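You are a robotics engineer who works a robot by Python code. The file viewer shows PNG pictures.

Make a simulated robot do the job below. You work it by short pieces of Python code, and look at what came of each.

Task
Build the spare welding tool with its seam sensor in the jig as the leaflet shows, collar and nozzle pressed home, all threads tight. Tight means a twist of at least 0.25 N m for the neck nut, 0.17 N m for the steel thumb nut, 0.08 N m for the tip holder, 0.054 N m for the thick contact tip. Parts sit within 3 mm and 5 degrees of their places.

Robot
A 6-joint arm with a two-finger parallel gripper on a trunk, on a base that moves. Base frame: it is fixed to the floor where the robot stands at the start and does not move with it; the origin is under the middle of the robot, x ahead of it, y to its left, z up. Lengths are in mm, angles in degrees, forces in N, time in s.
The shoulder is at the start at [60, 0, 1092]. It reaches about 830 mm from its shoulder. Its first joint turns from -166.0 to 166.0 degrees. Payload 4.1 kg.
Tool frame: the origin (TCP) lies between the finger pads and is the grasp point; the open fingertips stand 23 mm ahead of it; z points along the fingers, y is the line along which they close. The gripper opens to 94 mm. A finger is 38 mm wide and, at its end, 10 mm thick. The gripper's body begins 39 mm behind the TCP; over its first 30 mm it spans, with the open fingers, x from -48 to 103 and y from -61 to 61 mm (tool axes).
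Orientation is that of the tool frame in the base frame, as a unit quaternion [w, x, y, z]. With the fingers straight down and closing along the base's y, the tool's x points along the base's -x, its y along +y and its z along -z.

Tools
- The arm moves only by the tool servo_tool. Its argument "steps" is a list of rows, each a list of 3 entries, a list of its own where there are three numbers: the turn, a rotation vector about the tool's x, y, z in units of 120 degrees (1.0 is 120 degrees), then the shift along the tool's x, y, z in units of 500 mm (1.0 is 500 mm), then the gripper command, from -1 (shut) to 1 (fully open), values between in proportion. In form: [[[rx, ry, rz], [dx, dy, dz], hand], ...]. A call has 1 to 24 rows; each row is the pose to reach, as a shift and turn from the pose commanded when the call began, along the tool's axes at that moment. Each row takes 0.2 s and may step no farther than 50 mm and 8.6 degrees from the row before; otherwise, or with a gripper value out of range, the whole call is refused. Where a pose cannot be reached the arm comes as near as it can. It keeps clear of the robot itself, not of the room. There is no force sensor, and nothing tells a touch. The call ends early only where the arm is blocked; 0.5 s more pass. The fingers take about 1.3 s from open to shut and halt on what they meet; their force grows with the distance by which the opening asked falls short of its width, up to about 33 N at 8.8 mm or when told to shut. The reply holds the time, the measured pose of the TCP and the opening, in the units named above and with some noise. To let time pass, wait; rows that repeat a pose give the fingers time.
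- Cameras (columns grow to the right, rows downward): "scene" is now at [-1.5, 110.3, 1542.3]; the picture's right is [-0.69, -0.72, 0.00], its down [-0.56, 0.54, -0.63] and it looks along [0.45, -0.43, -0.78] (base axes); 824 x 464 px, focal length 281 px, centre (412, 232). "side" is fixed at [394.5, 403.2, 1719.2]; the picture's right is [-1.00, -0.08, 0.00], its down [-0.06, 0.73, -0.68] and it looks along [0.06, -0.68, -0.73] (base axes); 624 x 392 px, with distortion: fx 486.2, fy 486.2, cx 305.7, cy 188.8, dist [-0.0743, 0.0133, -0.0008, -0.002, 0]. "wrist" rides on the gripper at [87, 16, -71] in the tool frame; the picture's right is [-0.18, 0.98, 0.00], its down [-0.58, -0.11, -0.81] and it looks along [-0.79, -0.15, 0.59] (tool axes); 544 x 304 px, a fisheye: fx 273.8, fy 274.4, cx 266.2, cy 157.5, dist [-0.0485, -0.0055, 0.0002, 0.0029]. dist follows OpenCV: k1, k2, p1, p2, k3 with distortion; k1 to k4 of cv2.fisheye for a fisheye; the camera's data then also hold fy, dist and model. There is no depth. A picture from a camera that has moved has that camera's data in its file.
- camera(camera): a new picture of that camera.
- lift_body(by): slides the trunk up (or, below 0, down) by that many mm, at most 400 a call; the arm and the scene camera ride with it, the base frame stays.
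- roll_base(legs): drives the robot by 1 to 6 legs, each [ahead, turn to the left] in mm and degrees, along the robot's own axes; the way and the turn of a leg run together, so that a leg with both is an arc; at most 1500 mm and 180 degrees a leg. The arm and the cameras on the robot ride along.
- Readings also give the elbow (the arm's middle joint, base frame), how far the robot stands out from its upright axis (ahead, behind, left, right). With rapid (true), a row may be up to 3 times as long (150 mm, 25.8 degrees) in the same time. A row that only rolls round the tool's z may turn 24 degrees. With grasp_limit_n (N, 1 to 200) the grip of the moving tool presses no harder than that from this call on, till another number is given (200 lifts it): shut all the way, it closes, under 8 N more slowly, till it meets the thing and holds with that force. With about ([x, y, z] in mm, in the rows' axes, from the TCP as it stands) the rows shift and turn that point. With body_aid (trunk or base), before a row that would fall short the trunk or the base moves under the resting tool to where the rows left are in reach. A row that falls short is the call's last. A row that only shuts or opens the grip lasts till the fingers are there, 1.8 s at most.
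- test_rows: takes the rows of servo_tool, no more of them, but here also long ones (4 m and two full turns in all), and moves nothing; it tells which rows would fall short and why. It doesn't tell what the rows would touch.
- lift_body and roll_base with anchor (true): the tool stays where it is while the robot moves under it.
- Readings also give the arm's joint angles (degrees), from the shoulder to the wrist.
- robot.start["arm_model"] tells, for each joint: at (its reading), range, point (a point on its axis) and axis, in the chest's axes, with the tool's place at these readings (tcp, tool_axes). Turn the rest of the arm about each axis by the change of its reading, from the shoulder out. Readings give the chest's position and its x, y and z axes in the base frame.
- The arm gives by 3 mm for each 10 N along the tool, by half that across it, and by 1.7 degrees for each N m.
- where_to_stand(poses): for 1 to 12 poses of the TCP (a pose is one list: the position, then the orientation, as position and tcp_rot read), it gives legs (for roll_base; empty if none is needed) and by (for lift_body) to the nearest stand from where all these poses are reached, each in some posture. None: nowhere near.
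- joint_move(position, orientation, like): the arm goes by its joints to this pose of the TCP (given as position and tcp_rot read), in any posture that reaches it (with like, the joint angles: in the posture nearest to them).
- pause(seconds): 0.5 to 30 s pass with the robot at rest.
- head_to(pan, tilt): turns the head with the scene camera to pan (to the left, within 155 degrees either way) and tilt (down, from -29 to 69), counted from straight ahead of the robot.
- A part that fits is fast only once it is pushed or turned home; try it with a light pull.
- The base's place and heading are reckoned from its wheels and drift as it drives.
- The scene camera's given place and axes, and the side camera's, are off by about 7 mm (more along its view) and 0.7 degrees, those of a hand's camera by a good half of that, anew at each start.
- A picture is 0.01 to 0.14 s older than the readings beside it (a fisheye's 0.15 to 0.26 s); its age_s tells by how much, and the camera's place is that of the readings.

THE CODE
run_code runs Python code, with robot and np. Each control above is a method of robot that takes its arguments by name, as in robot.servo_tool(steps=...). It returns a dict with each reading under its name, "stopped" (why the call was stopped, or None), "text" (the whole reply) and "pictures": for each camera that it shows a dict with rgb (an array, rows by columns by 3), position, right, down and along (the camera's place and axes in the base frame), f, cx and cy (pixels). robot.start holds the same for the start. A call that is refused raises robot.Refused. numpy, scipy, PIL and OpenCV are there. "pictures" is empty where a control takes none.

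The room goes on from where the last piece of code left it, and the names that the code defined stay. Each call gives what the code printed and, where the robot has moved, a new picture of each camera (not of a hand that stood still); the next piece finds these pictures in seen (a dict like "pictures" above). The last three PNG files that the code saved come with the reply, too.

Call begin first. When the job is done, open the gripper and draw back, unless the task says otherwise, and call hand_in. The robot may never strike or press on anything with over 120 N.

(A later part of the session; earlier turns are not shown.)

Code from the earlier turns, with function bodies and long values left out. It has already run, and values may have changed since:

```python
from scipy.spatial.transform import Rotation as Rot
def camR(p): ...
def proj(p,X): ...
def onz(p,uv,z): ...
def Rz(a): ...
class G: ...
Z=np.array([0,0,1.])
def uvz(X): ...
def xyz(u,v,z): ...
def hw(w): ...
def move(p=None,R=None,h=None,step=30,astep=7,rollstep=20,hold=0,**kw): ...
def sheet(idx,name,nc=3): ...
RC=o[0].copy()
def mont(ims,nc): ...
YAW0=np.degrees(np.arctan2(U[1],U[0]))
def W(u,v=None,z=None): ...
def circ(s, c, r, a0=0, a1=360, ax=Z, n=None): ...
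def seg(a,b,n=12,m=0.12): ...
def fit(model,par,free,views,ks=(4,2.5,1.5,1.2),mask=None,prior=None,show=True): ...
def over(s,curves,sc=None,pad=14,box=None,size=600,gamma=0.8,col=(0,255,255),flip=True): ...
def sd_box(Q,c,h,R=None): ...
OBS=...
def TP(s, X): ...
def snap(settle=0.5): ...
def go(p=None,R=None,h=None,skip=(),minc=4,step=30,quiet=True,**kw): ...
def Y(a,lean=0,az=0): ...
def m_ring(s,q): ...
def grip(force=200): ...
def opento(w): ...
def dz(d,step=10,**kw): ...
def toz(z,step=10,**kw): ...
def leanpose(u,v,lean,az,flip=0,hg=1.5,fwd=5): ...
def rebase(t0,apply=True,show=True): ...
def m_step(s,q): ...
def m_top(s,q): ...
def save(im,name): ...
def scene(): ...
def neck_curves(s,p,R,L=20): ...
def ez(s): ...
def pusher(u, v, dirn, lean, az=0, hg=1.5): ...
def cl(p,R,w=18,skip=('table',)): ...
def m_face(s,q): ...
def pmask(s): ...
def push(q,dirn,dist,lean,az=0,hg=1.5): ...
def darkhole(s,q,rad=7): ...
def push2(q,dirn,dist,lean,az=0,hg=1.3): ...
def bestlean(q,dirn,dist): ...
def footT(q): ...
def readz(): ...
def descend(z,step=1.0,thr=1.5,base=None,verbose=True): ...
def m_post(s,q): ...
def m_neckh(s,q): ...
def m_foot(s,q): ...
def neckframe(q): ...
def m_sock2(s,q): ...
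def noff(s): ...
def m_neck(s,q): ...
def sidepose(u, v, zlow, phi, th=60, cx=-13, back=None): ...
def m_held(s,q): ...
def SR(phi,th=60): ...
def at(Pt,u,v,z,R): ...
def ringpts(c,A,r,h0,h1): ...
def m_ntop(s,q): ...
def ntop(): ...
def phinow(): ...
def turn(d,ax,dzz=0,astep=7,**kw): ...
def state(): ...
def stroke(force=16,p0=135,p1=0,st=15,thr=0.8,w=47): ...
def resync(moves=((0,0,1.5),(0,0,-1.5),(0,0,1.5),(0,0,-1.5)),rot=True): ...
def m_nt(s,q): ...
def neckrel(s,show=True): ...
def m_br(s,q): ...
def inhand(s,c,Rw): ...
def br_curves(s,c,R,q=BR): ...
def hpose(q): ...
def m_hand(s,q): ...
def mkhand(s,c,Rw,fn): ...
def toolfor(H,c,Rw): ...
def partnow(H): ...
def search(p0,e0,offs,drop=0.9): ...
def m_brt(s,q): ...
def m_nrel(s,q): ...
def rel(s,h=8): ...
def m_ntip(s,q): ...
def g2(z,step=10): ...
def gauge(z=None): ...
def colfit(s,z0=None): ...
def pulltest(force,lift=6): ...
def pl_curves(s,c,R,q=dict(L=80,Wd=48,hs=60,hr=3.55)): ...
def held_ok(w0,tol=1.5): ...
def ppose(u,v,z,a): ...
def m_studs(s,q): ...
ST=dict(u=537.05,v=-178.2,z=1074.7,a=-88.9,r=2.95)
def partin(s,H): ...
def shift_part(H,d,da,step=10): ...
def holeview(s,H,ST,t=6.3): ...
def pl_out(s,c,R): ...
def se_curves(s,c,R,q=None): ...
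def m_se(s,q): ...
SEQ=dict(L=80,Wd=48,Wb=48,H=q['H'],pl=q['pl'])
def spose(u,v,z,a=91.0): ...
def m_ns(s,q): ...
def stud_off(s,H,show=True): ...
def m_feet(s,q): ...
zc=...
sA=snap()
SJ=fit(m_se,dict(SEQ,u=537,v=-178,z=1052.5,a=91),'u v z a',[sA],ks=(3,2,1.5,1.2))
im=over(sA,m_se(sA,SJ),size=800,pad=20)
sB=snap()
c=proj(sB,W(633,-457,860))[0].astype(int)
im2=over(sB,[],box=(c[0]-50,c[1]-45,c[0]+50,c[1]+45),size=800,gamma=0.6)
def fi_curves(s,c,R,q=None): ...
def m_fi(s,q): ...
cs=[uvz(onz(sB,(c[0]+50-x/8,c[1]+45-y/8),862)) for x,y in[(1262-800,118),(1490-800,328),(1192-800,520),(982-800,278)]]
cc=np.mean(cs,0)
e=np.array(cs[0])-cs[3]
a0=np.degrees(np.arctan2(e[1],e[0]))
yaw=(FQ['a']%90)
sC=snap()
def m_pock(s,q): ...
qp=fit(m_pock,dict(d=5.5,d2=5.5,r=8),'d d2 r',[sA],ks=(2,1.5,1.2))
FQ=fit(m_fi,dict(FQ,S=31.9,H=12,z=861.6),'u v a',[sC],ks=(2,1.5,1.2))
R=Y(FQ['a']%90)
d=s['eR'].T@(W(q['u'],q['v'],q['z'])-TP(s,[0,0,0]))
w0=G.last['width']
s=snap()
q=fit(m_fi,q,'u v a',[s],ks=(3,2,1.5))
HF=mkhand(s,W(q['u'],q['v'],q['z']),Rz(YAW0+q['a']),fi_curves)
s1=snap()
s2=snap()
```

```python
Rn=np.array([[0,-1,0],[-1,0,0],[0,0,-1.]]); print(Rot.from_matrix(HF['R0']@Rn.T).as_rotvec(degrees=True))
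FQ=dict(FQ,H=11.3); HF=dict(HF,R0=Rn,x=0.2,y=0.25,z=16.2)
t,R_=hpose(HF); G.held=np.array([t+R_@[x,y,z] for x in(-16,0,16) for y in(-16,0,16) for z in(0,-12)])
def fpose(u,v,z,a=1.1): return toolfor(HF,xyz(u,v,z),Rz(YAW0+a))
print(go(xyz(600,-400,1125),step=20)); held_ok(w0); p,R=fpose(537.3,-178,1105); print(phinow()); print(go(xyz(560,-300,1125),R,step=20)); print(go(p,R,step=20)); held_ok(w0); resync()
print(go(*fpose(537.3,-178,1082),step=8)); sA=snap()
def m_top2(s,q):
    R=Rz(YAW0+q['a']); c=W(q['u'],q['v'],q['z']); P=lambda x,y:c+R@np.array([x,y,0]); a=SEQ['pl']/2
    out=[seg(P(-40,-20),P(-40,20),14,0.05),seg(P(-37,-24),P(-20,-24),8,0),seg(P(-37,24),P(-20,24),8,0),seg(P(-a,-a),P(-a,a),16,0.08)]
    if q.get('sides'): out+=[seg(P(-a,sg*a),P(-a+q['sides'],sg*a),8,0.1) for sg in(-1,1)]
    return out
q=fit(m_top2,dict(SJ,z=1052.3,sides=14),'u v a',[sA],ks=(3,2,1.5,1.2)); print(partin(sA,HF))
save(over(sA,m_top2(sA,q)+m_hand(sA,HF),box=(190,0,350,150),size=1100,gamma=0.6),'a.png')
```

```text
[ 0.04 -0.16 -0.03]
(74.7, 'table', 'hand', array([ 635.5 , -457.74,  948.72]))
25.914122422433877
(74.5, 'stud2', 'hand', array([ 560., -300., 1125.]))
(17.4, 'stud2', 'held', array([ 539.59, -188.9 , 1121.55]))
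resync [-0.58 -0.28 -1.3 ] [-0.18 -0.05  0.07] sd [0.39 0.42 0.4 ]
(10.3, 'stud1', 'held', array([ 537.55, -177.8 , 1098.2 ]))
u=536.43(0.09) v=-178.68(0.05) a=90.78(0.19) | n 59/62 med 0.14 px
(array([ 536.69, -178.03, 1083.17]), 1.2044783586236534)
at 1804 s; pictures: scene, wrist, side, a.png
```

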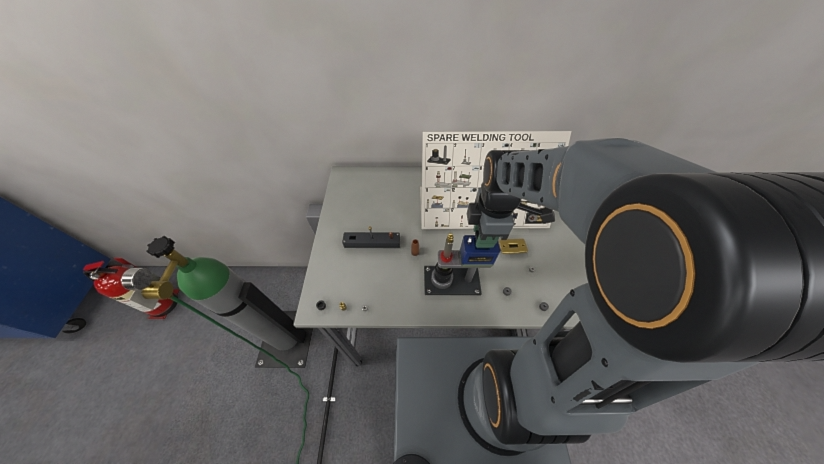

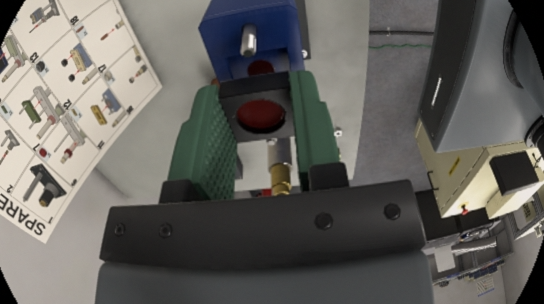

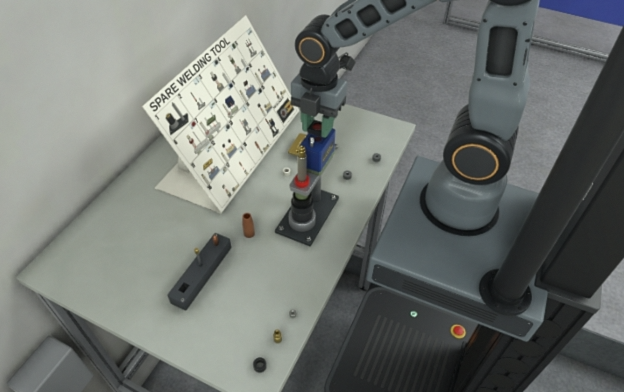

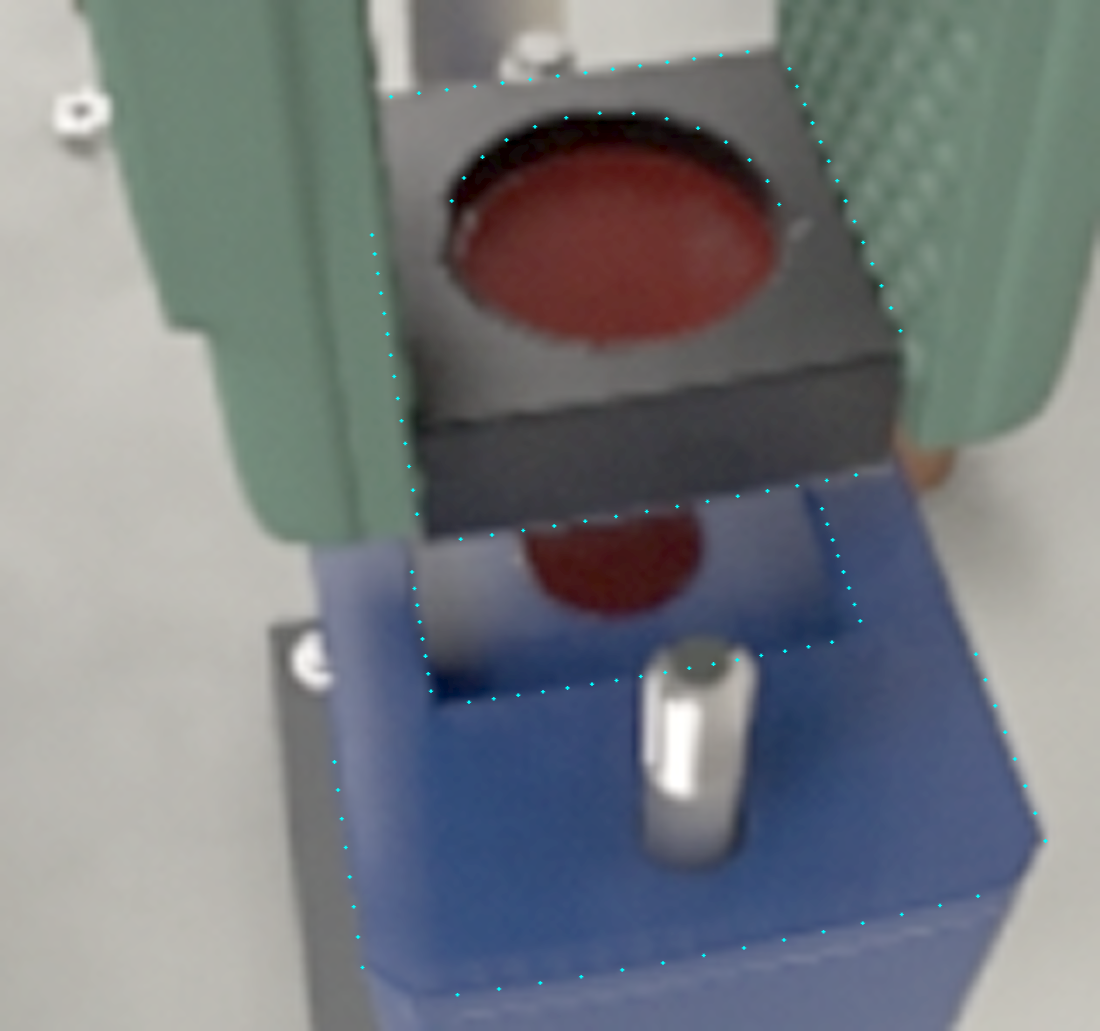

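```python
c,a=partin(sA,HF); shift_part(HF,(q['u']-c[0],q['v']-c[1],1066-c[2]),-0.2,step=6)
s=snap(); q2=fit(m_top2,dict(q),'u v a',[s],ks=(3,2,1.5,1.2)) if False else fit(m_top2,dict(q,sides=0),'u v a',[s],ks=(3,2,1.5,1.2)); print(partin(s,HF),ez(s))
save(mont([over(s,x,box=(200,40,320,120),size=930,gamma=0.6) for x in([],m_top2(s,q2)+m_hand(s,HF))],2),'a.png')
```

```text
u=535.96(0.13) v=-177.93(0.05) a=90.96(0.22) | n 43/46 med 0.17 px
(array([ 536.08, -178.74, 1065.82]), 0.6977014855424386) [-1.37 -0.26  1.48]
at 1805 s; pictures: scene, wrist, side, a.png
```

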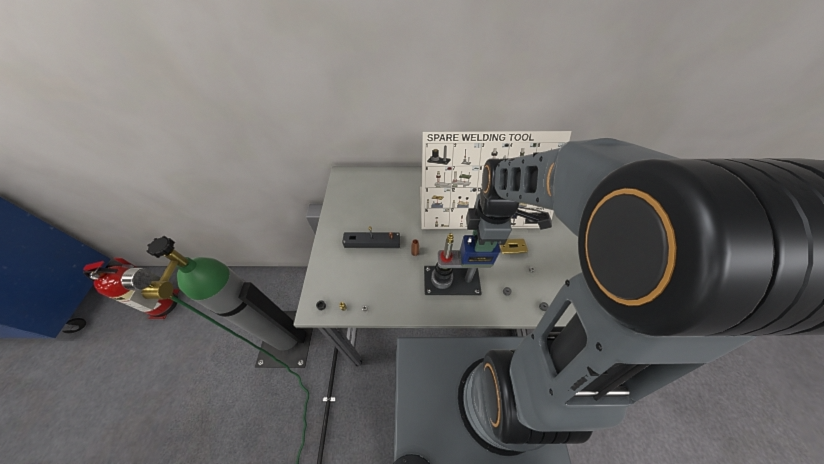

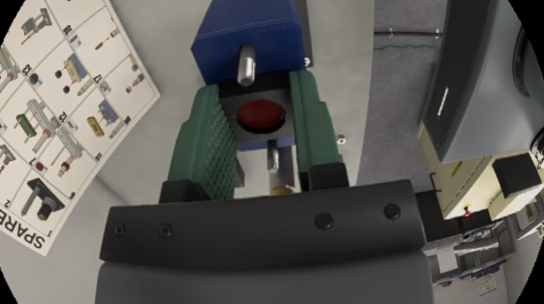

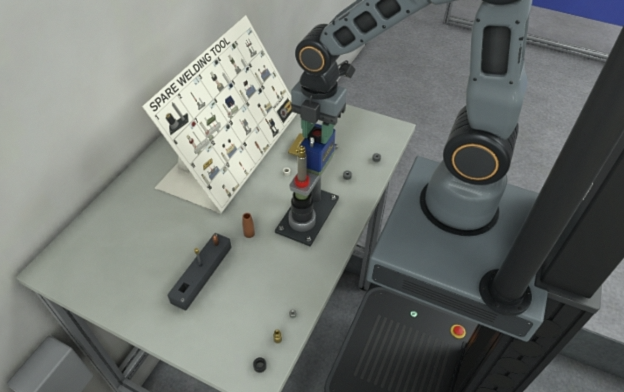

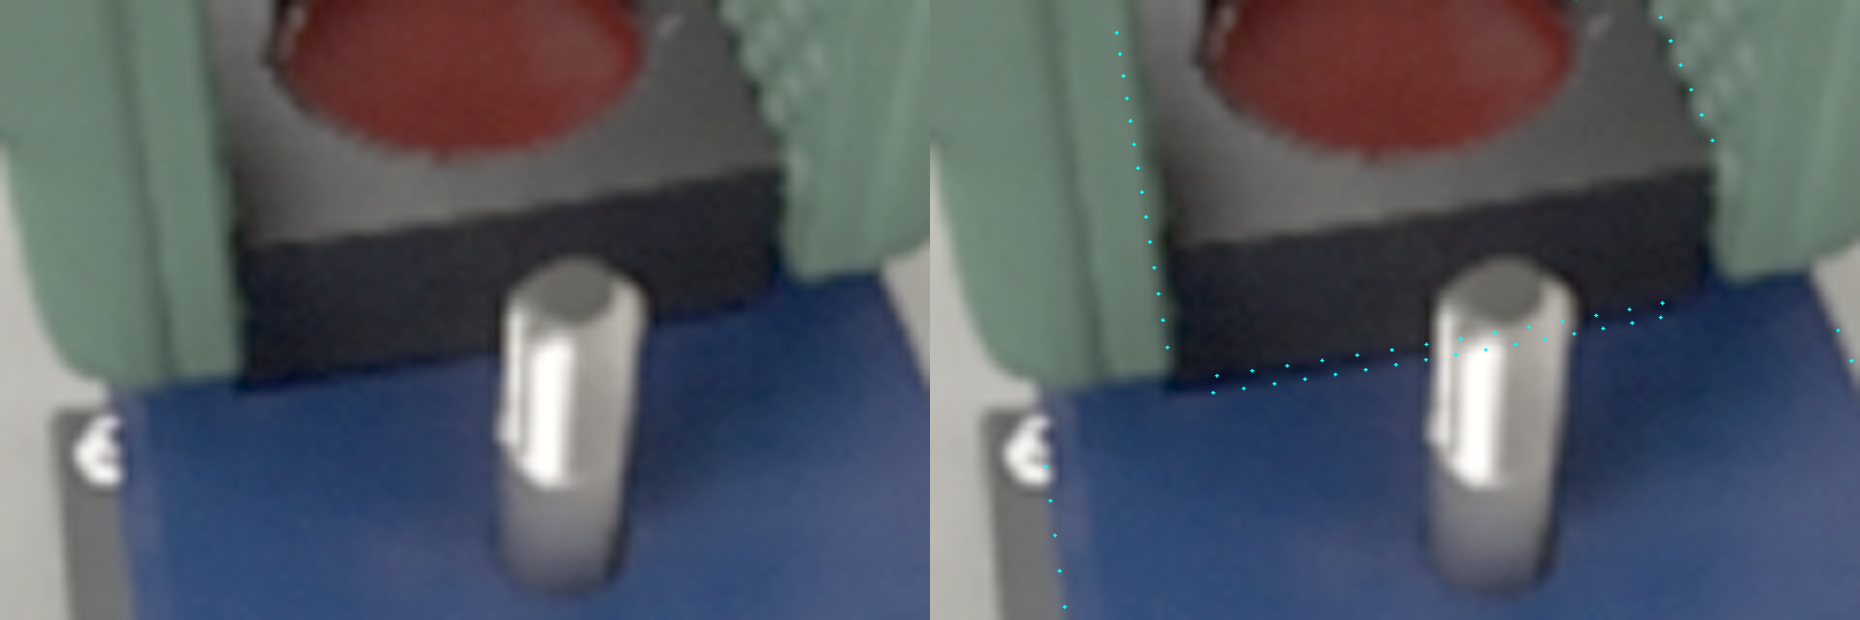

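```python
print(partnow(HF)); shift_part(HF,(-0.1,0.4,1.5),0.1); dz(-1.5)
for i in range(9):
    dz(-1.0,tol=12); e,a=state(); print(round(partnow(HF)[2],1),'actual',round(partnow(HF)[2]+e[2],1),e,a)
    if e[2]>2.2: break
s=snap(0); q3=fit(m_top2,dict(q,sides=0),'u v a',[s],ks=(3,2,1.5,1.2)); print(partin(s,HF))
save(mont([over(s,x,box=(200,40,320,120),size=930,gamma=0.6) for x in([],m_top2(s,q3)+m_hand(s,HF))],2),'a.png')
```

```text
[ 537.04 -178.65 1064.83]
1063.8 actual 1065.1 [0.13 1.44 1.23] [ 0.36  0.11 -0.34]
1062.8 actual 1063.6 [0.04 0.3  0.73] [ 0.36  0.1  -0.38]
1061.8 actual 1063.6 [0.1  0.47 1.79] [ 0.3   0.04 -0.35]
1060.8 actual 1061.9 [-0.11 -0.1   1.06] [ 0.35  0.14 -0.36]
1059.8 actual 1061.1 [-0.07  0.74  1.24] [ 0.3   0.1  -0.36]
1058.8 actual 1059.9 [-0.37  0.54  1.08] [ 0.36  0.1  -0.31]
1057.8 actual 1059.7 [-0.43  0.3   1.88] [ 0.26 -0.01 -0.31]
1056.8 actual 1060.3 [-0.37  0.67  3.47] [ 0.02  0.07 -0.31]
u=536.24(0.14) v=-179.12(0.07) a=91.13(0.28) | n 32/46 med 0.13 px
(array([ 536.54, -177.54, 1060.3 ]), 0.5620320155278513)
at 1814 s; pictures: scene, wrist, side, a.png
```

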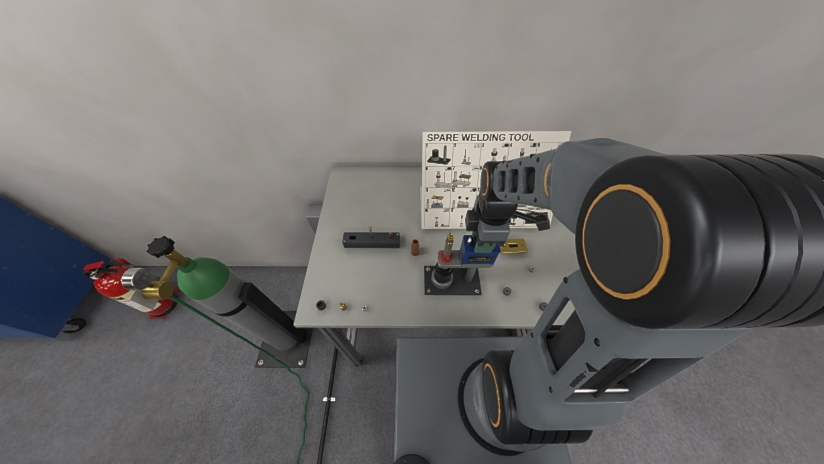

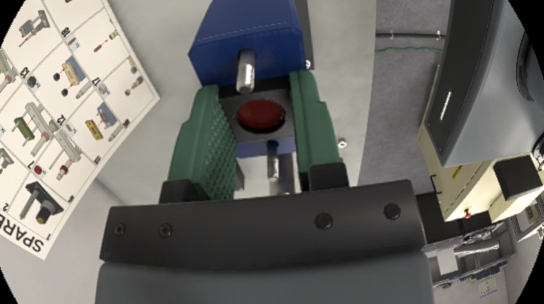

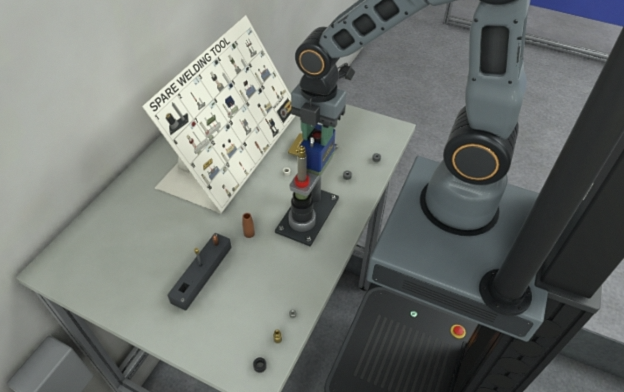

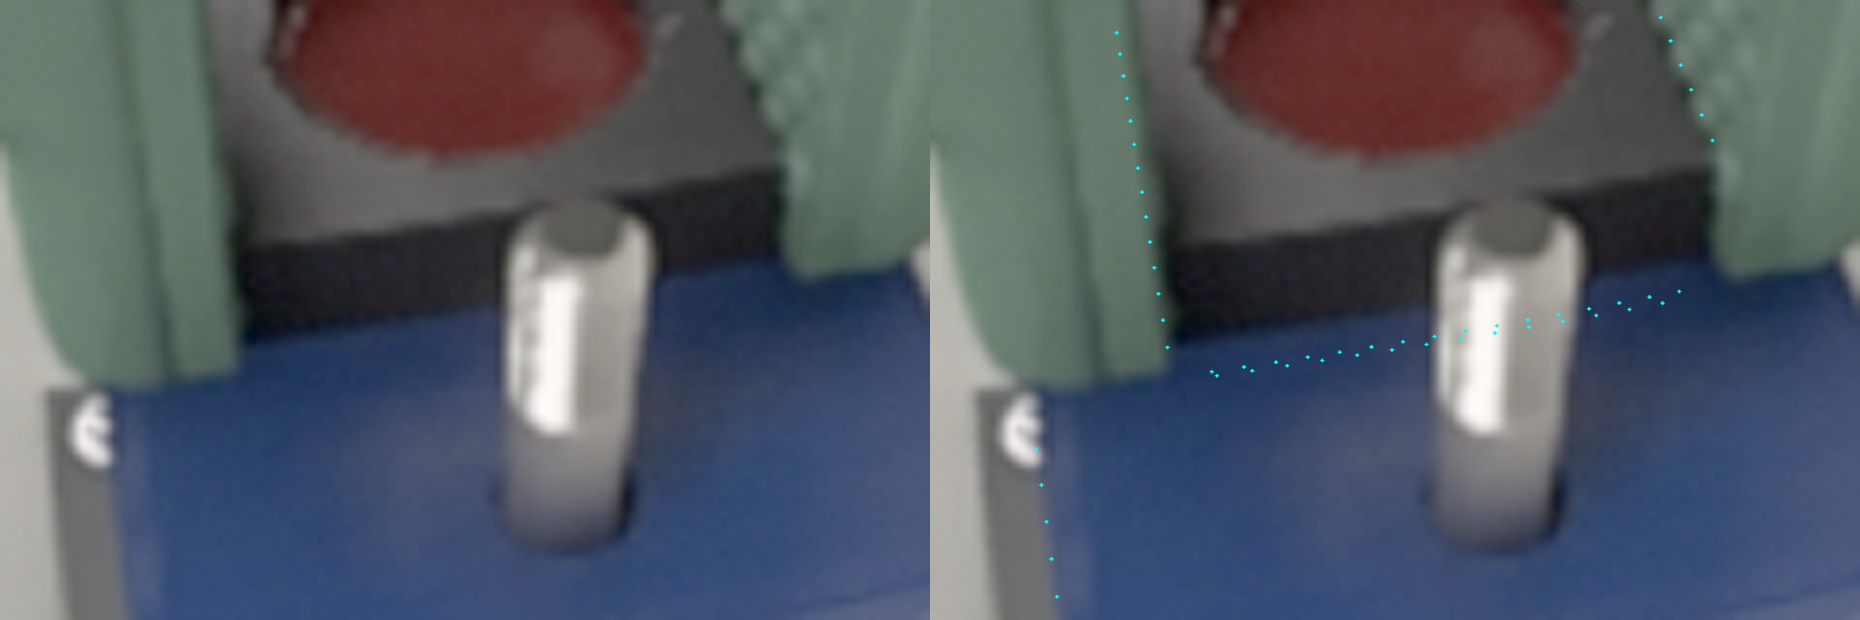

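```python
import inspect
print(state(), G.h, G.held)
```

```text
(array([-0.36,  0.63,  3.48]), array([ 0.02,  0.07, -0.3 ])) -1 [[ 16.2   16.25  16.2 ]
 [ 16.2   16.25  28.2 ]
 [  0.2   16.25  16.2 ]
 [  0.2   16.25  28.2 ]
 [-15.8   16.25  16.2 ]
 [-15.8   16.25  28.2 ]
 [ 16.2    0.25  16.2 ]
 [ 16.2    0.25  28.2 ]
 [  0.2    0.25  16.2 ]
 [  0.2    0.25  28.2 ]
 [-15.8    0.25  16.2 ]
 [-15.8    0.25  28.2 ]
 [ 16.2  -15.75  16.2 ]
 [ 16.2  -15.75  28.2 ]
 [  0.2  -15.75  16.2 ]
 [  0.2  -15.75  28.2 ]
 [-15.8  -15.75  16.2 ]
 [-15.8  -15.75  28.2 ]]
at 1814 s; pictures: scene, wrist, side
```

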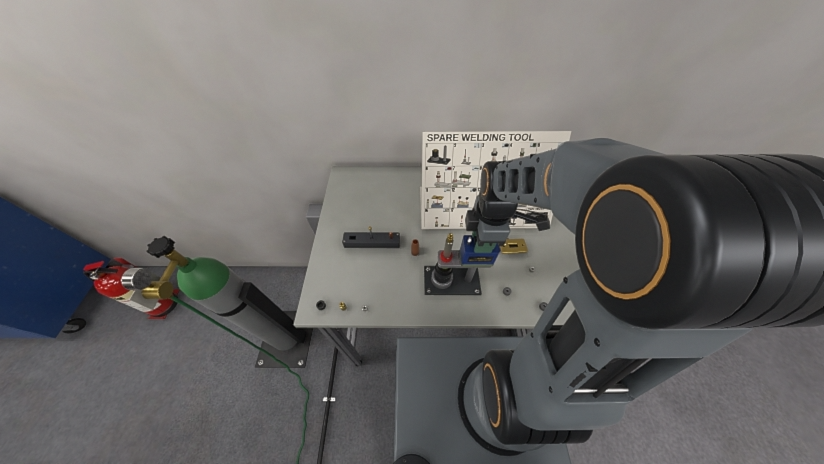

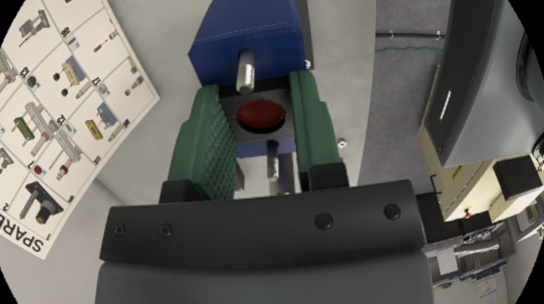

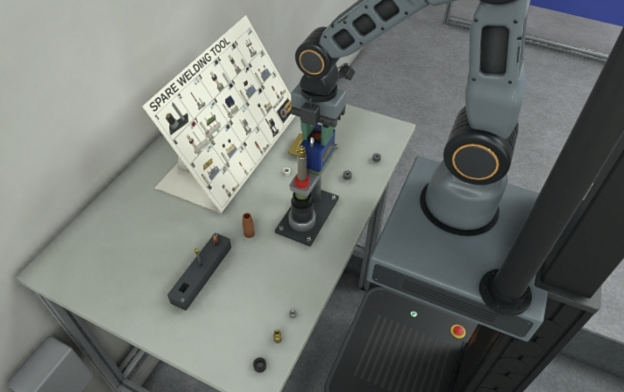

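```python
sheet([8,9,10,11],'a.png')
```

```text
at 1814 s; pictures: a.png
```

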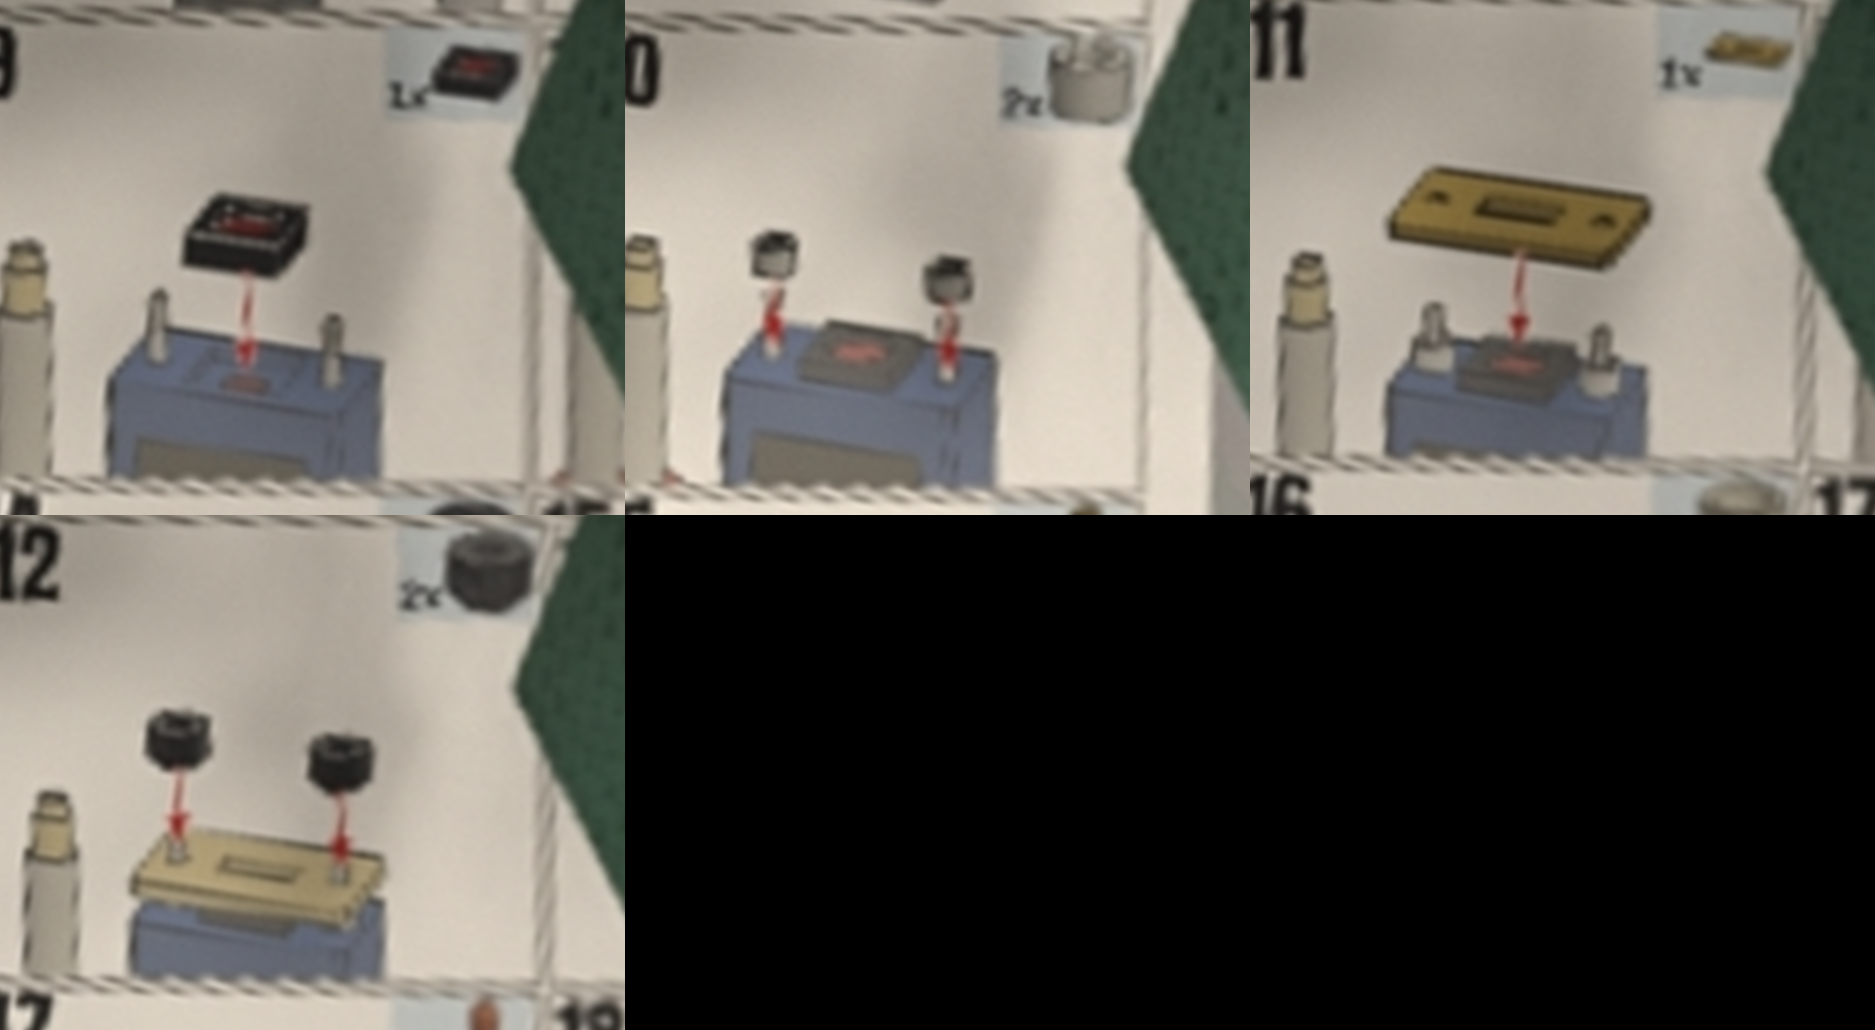

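```python
dz(2.0,tol=12); print(state())
print(opento(44)); G.held=None
s0=snap()
dz(14,step=7); s1=snap()
dz(20,step=10); s2=snap()
print(uvz(G.p), state())
ims=[]
for s in (s0,s1,s2):
    px=proj(s,W(536.8,-178.1,1058))[0].astype(int); B=(px[0]-60,px[1]-70,px[0]+60,px[1]+50)
    ims.append(over(s,[],box=B,sc=5,gamma=0.6))
save(mont(ims,3),'a.png')
print(FQ, SJ, ST)
```

```text
(array([-0.39,  0.45,  1.34]), array([ 0.26,  0.  , -0.36]))
44.3
[ 537.18 -178.05 1109.03] (array([-0.33,  1.  ,  1.84]), array([ 0.17, -0.01, -0.33]))
{'u': 637.4300688494804, 'v': -460.7839756641608, 'z': 861.6, 'a': -64.08587757756614, 'S': 31.9, 'H': 11.3, 'rl': 11.359739185974206} {'L': 80, 'Wd': 48, 'Wb': 48, 'H': 57.79470431532433, 'pl': 32.568044935154354, 'u': 537.735490770681, 'v': -178.17321550759914, 'z': 1052.0210266210863, 'a': 91.19738424169603} {'u': 537.05, 'v': -178.2, 'z': 1074.7, 'a': -88.9, 'r': 2.95}
at 1819 s; pictures: scene, wrist, side, a.png
```

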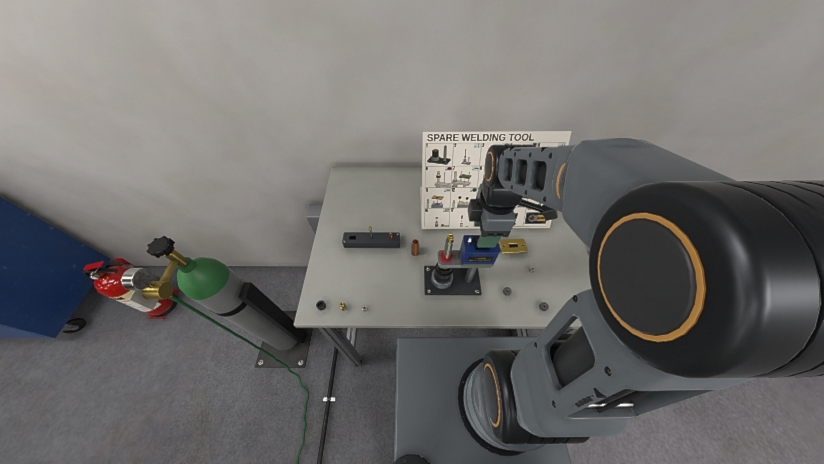

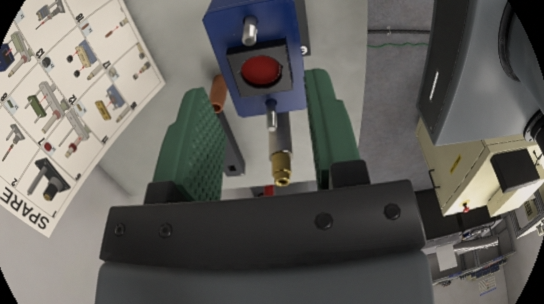

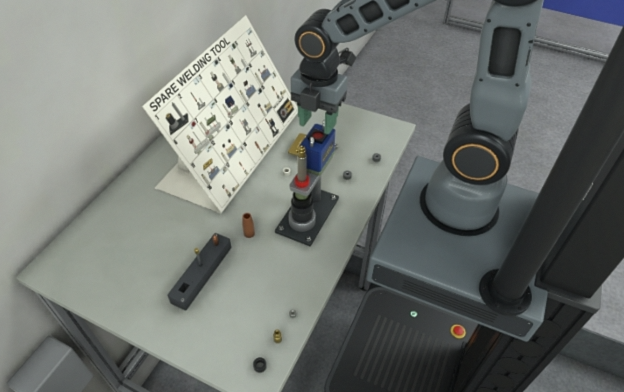

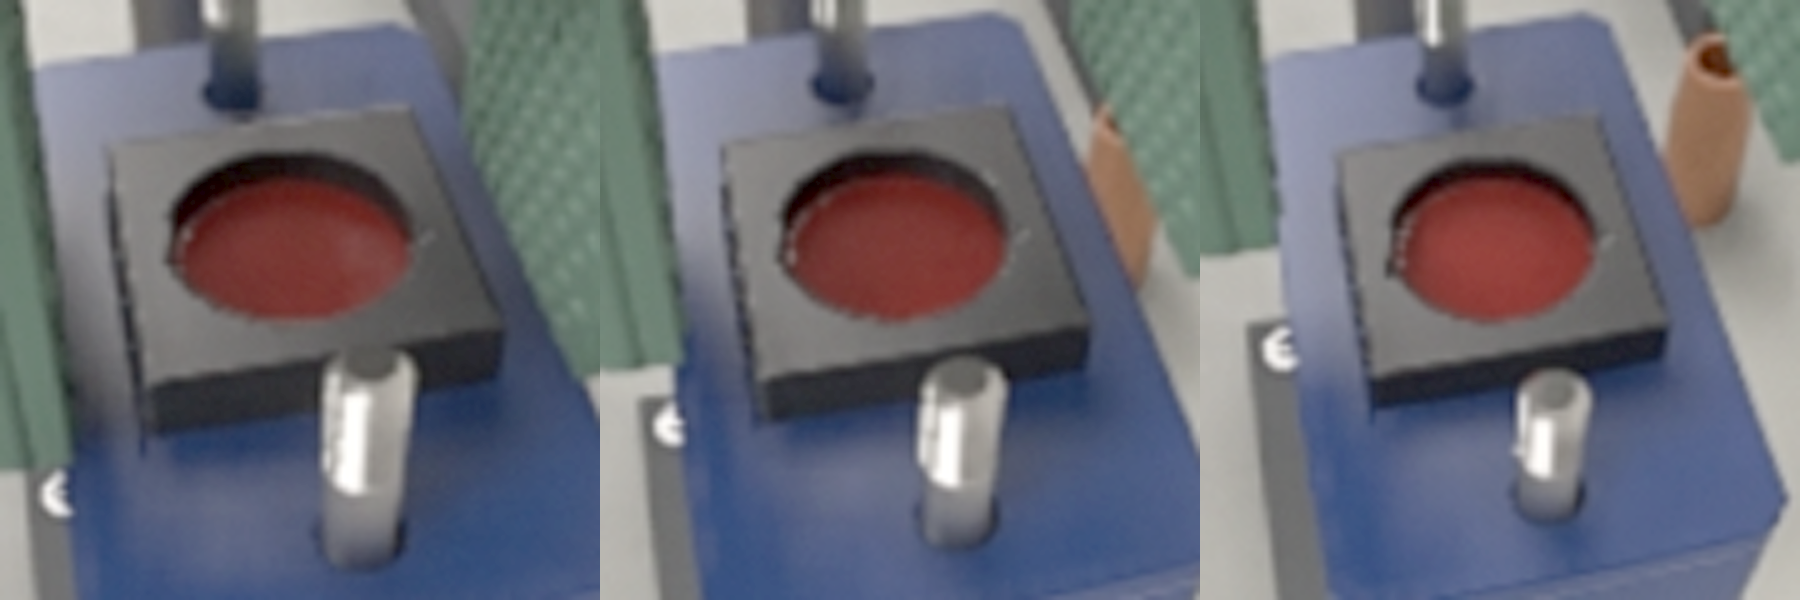

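```python
resync()
s3=snap()
q=fit(m_fi,dict(FQ,u=537,v=-178,z=1059.5,a=91,H=7),'u v z a',[s0,s1,s2,s3])
q2=fit(m_top2,dict(SJ,pl=0),'u v z a',[s2,s3])
save(mont([over(s,m_fi(s,q)+m_top2(s,q2),size=700,gamma=0.6) for s in (s1,s3)],2),'a.png')
```

```text
resync [-0.09  0.56  1.1 ] [ 0.21 -0.04 -0.33] sd [0.31 0.5  0.55]
u=535.99(0.04) v=-179.15(0.13) z=1060.99(0.16) a=90.45(0.18) | n 266/280 med 0.36 px
u=536.80(0.15) v=-177.86(0.13) z=1052.33(0.27) a=90.49(0.26) | n 74/92 med 0.20 px
at 1824 s; pictures: scene, wrist, side, a.png
```

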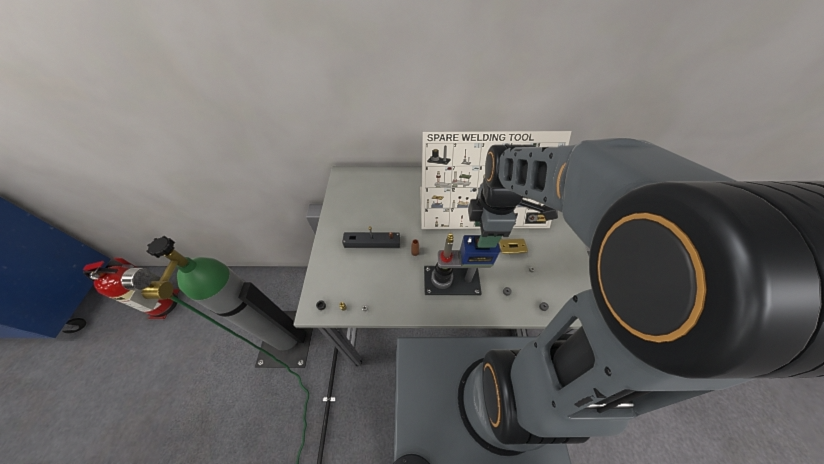

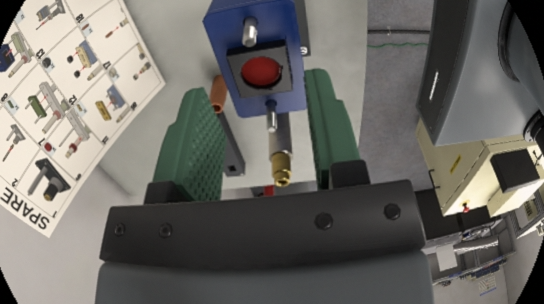

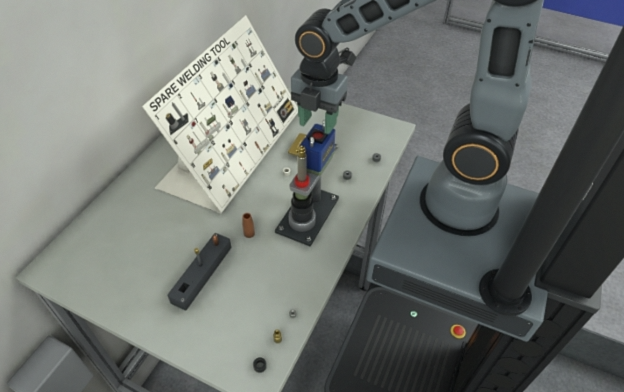

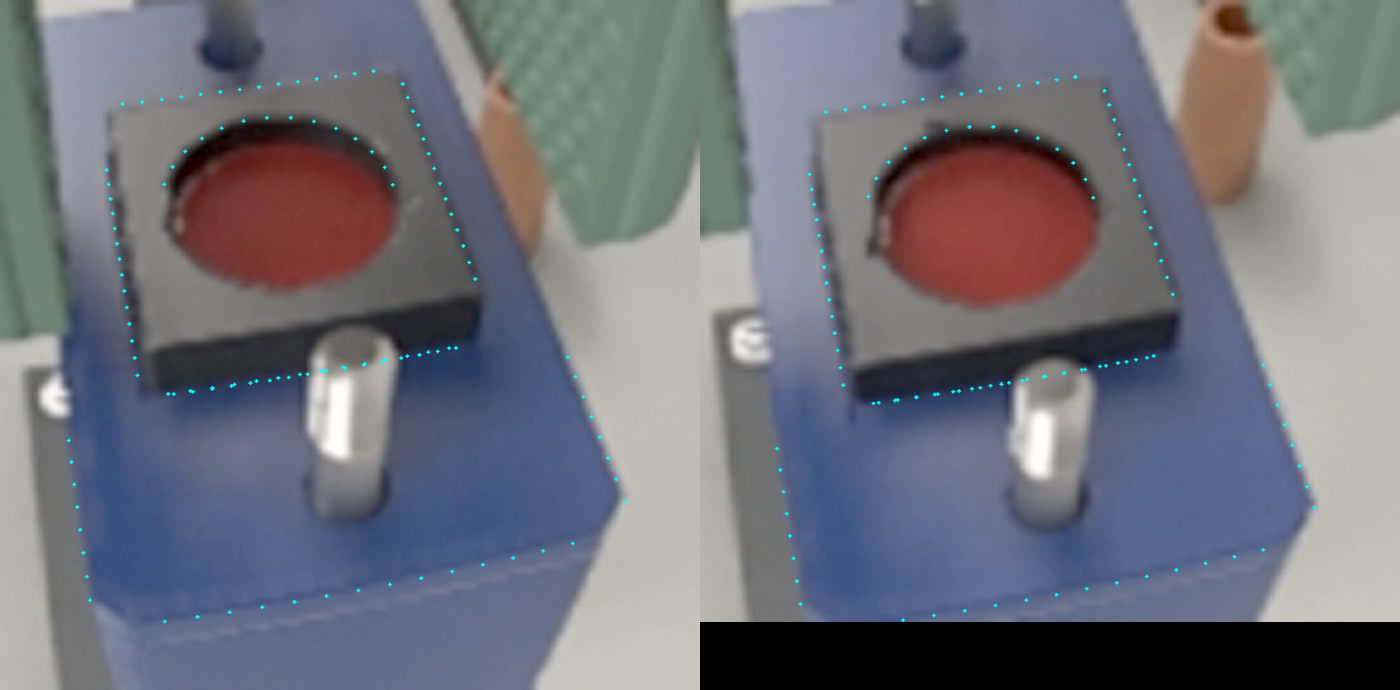

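```python
print(list(OBS.keys()))
OBS.pop('box',None)
OBS['filt']=lambda Q: sd_box(Q,np.array([536.8,-178.1,1056]),np.array([16,16,4.5]))
```

```text
['table', 'wall', 'leaflet', 'gusset', 'stand', 'jigplate', 'jig', 'post', 'rack', 'liner', 'tip', 'nozzle', 'holder', 'yellow', 'box', 'neck', 'sp1', 'ins', 'white', 'sp2', 'tn1', 'tn2', 'nutj', 'sleevej', 'brj', 'stud1', 'stud2', 'colj', 'stack']
at 1824 s; pictures: none, as the robot has not moved
```

```python
go(xyz(537,-178,1135),skip=('stack','filt'))
go(xyz(575,-372+8,1135),Y(90),h=hw(34))
go(xyz(575,-372+8,930),Y(90))
resync()
v1=snap()
go(xyz(575,-372+8,900),Y(90)); v2=snap()
q=fit(m_ring,dict(u=575,v=-372,z=859,h=9,r=7,ri=3.5),'u v',[v1,v2],ks=(6,4,2.5,1.5))
save(mont([over(s,m_ring(s,q),size=600,gamma=0.9,pad=12) for s in (v1,v2)]+[over(v2,[],box=tuple(np.r_[proj(v2,W(q['u'],q['v'],855))[0]-26,proj(v2,W(q['u'],q['v'],855))[0]+26].astype(int)),sc=11,gamma=0.9)],3),'a.png')
```

```text
resync [ 0.31 -0.25 -0.84] [-0.04  0.14  0.21] sd [0.29 0.26 0.3 ]
u=573.57(0.05) v=-372.77(0.05) | n 124/142 med 0.28 px
at 1833 s; pictures: scene, wrist, side, a.png
```

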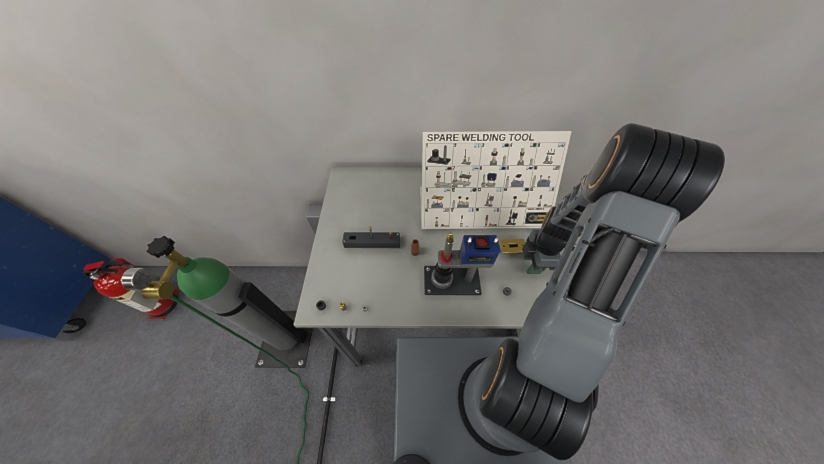

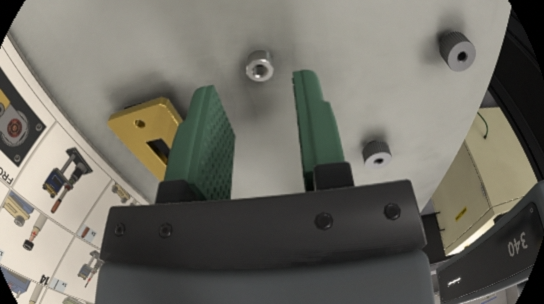

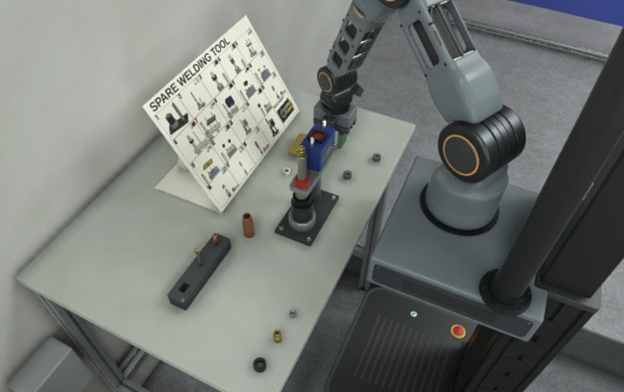

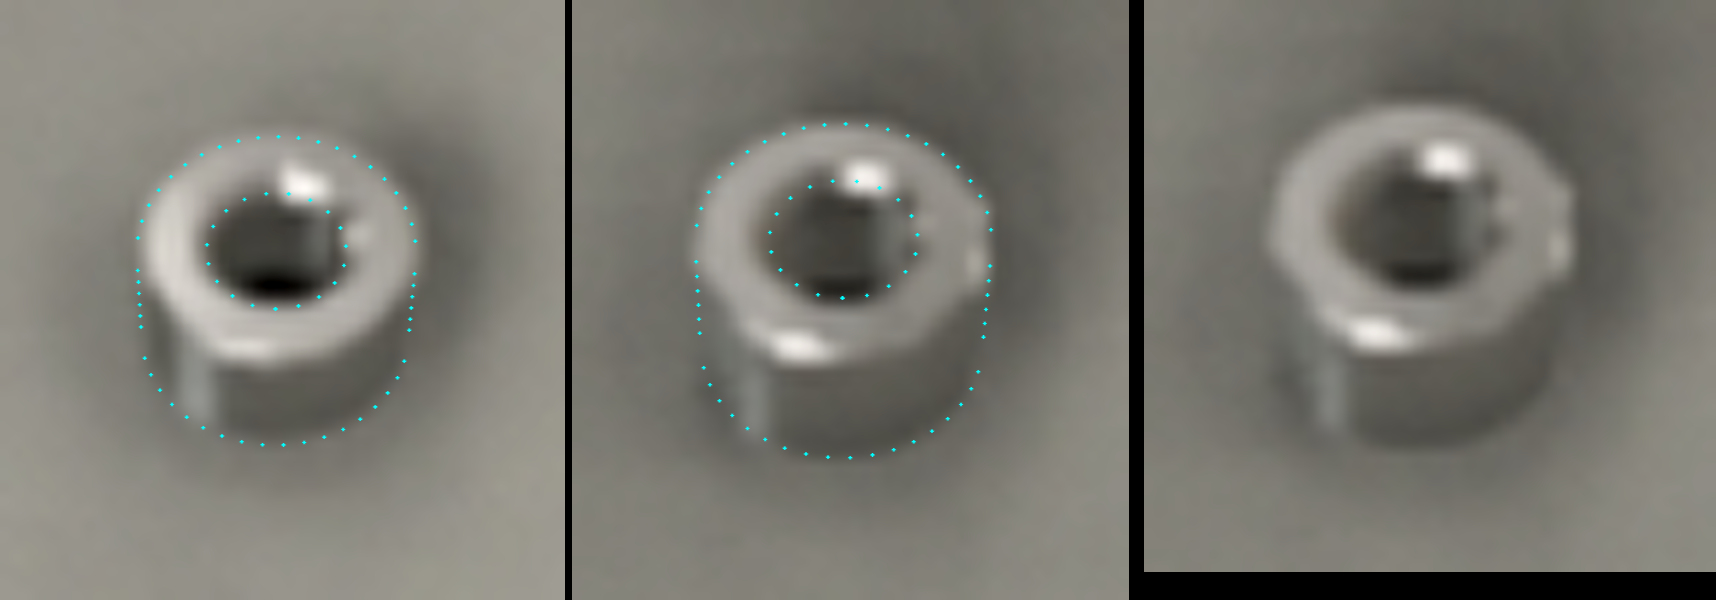

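```python
SP=dict(q)
go(xyz(573.6,-372.8+8,885),Y(90),h=hw(28),skip=('sp2','sp1'))
toz(875,step=5); print(state())
a=snap(); qa=fit(m_ring,SP,'u v',[a])
w0=grip(200)
b=snap(); qb=fit(m_ring,qa,'u v',[b])
dz(25,step=8); c=snap(); held_ok(w0)
print(w0,G.last['width'])
px=proj(b,W(qb['u'],qb['v'],855))[0]; B=tuple(np.r_[px-30,px+30].astype(int))
save(mont([over(a,m_ring(a,qa),box=B,sc=10),over(b,m_ring(b,qb),box=B,sc=10),over(c,[],box=B,sc=10)],3),'a.png')
```

```text
(array([ 0.18, -0.2 ,  0.97]), array([0.12, 0.25, 0.21]))
u=573.02(0.04) v=-373.05(0.05) | n 65/71 med 0.18 px
grip width 12.8 err [0.36 0.15 1.25]
u=573.35(0.20) v=-373.06(0.07) | n 26/71 med 0.31 px
12.8 12.8
at 1840 s; pictures: scene, wrist, side, a.png
```

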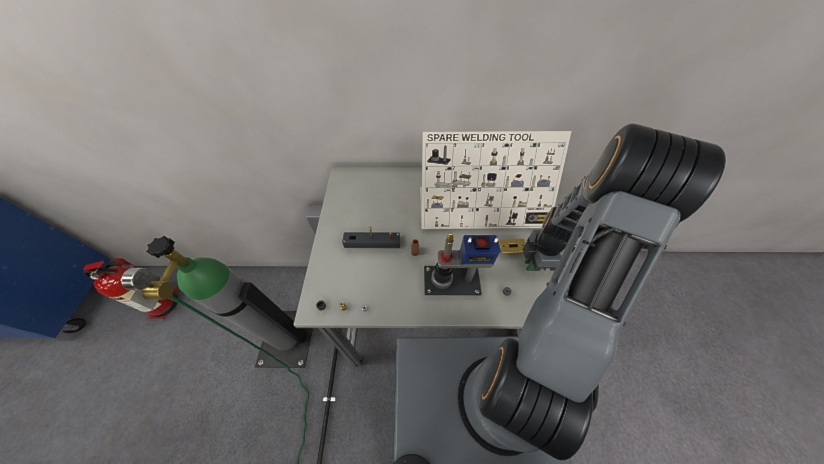

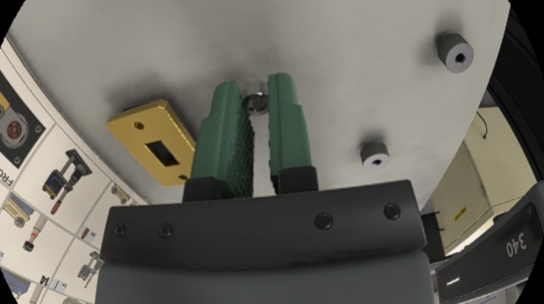

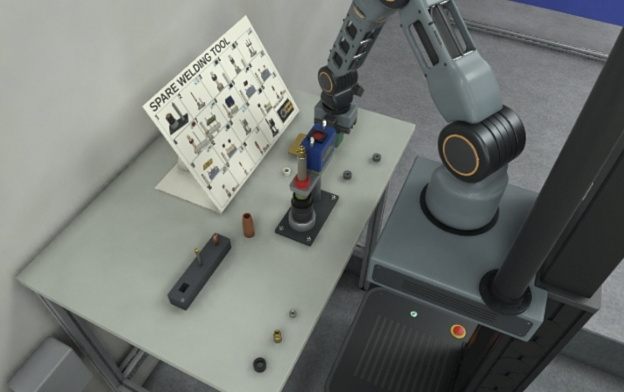

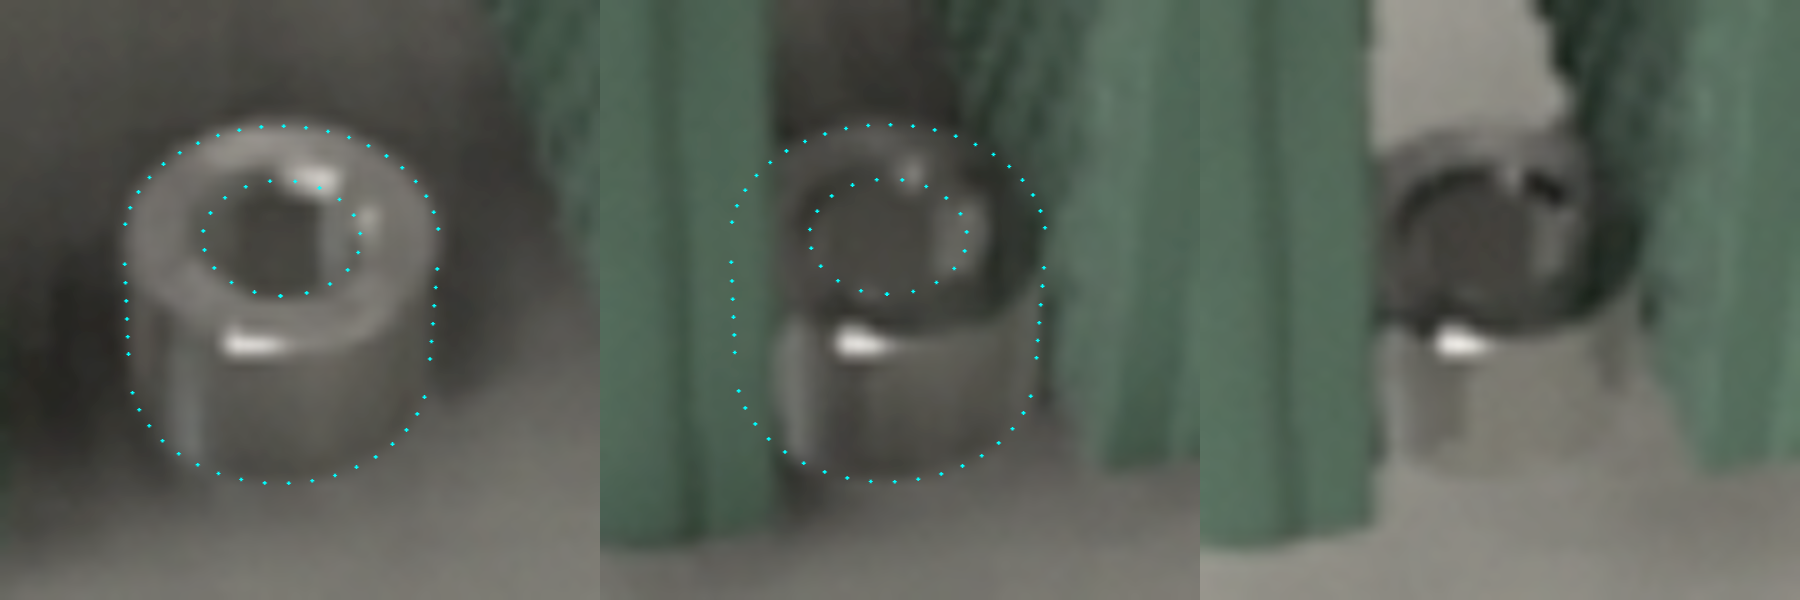

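```python
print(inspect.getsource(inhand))
def ring_in(s,q):
    Rw=camR(s)@RC.T; t=Rw.T@(W(q['u'],q['v'],q['z'])-TP(s,[0,0,0])); return t,Rw.T@Z
tS,AS=ring_in(b,qb); print(tS,AS)
OBS.pop('sp2',None)
G.held=ringpts(tS,AS,7,0,-9)
toz(1135,step=25); held_ok(w0)
go(at(tS,536.4,-148.2,1135-tS[2]),Y(90)); held_ok(w0)
go(at(tS,536.4,-148.2,1075+9+22,G.R),step=10); 
resync(); held_ok(w0)
v1=snap()
go(at(tS,536.4,-148.2,1075+9+12,G.R),step=10); v2=snap()
ST2=fit(m_studs,dict(ST,L=18),'u v a',[v1,v2])
def crop(s,P,r=30,sc=10,cur=[],gamma=0.8):
    px=proj(s,P)[0]; B=tuple(np.r_[px-r,px+r].astype(int)); return over(s,cur,box=B,sc=sc,gamma=gamma)
save(mont([crop(s,W(536.4,-148.2,1075),r=40,sc=8,cur=m_studs(s,ST2)) for s in (v1,v2)],2),'a.png')
```

```text
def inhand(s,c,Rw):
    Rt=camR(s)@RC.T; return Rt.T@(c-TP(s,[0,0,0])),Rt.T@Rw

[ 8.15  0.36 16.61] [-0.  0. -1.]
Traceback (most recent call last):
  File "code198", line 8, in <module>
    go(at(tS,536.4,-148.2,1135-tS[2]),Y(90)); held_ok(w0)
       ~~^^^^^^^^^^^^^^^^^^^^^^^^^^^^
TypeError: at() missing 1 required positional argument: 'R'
at 1842 s; pictures: scene, wrist, side
```

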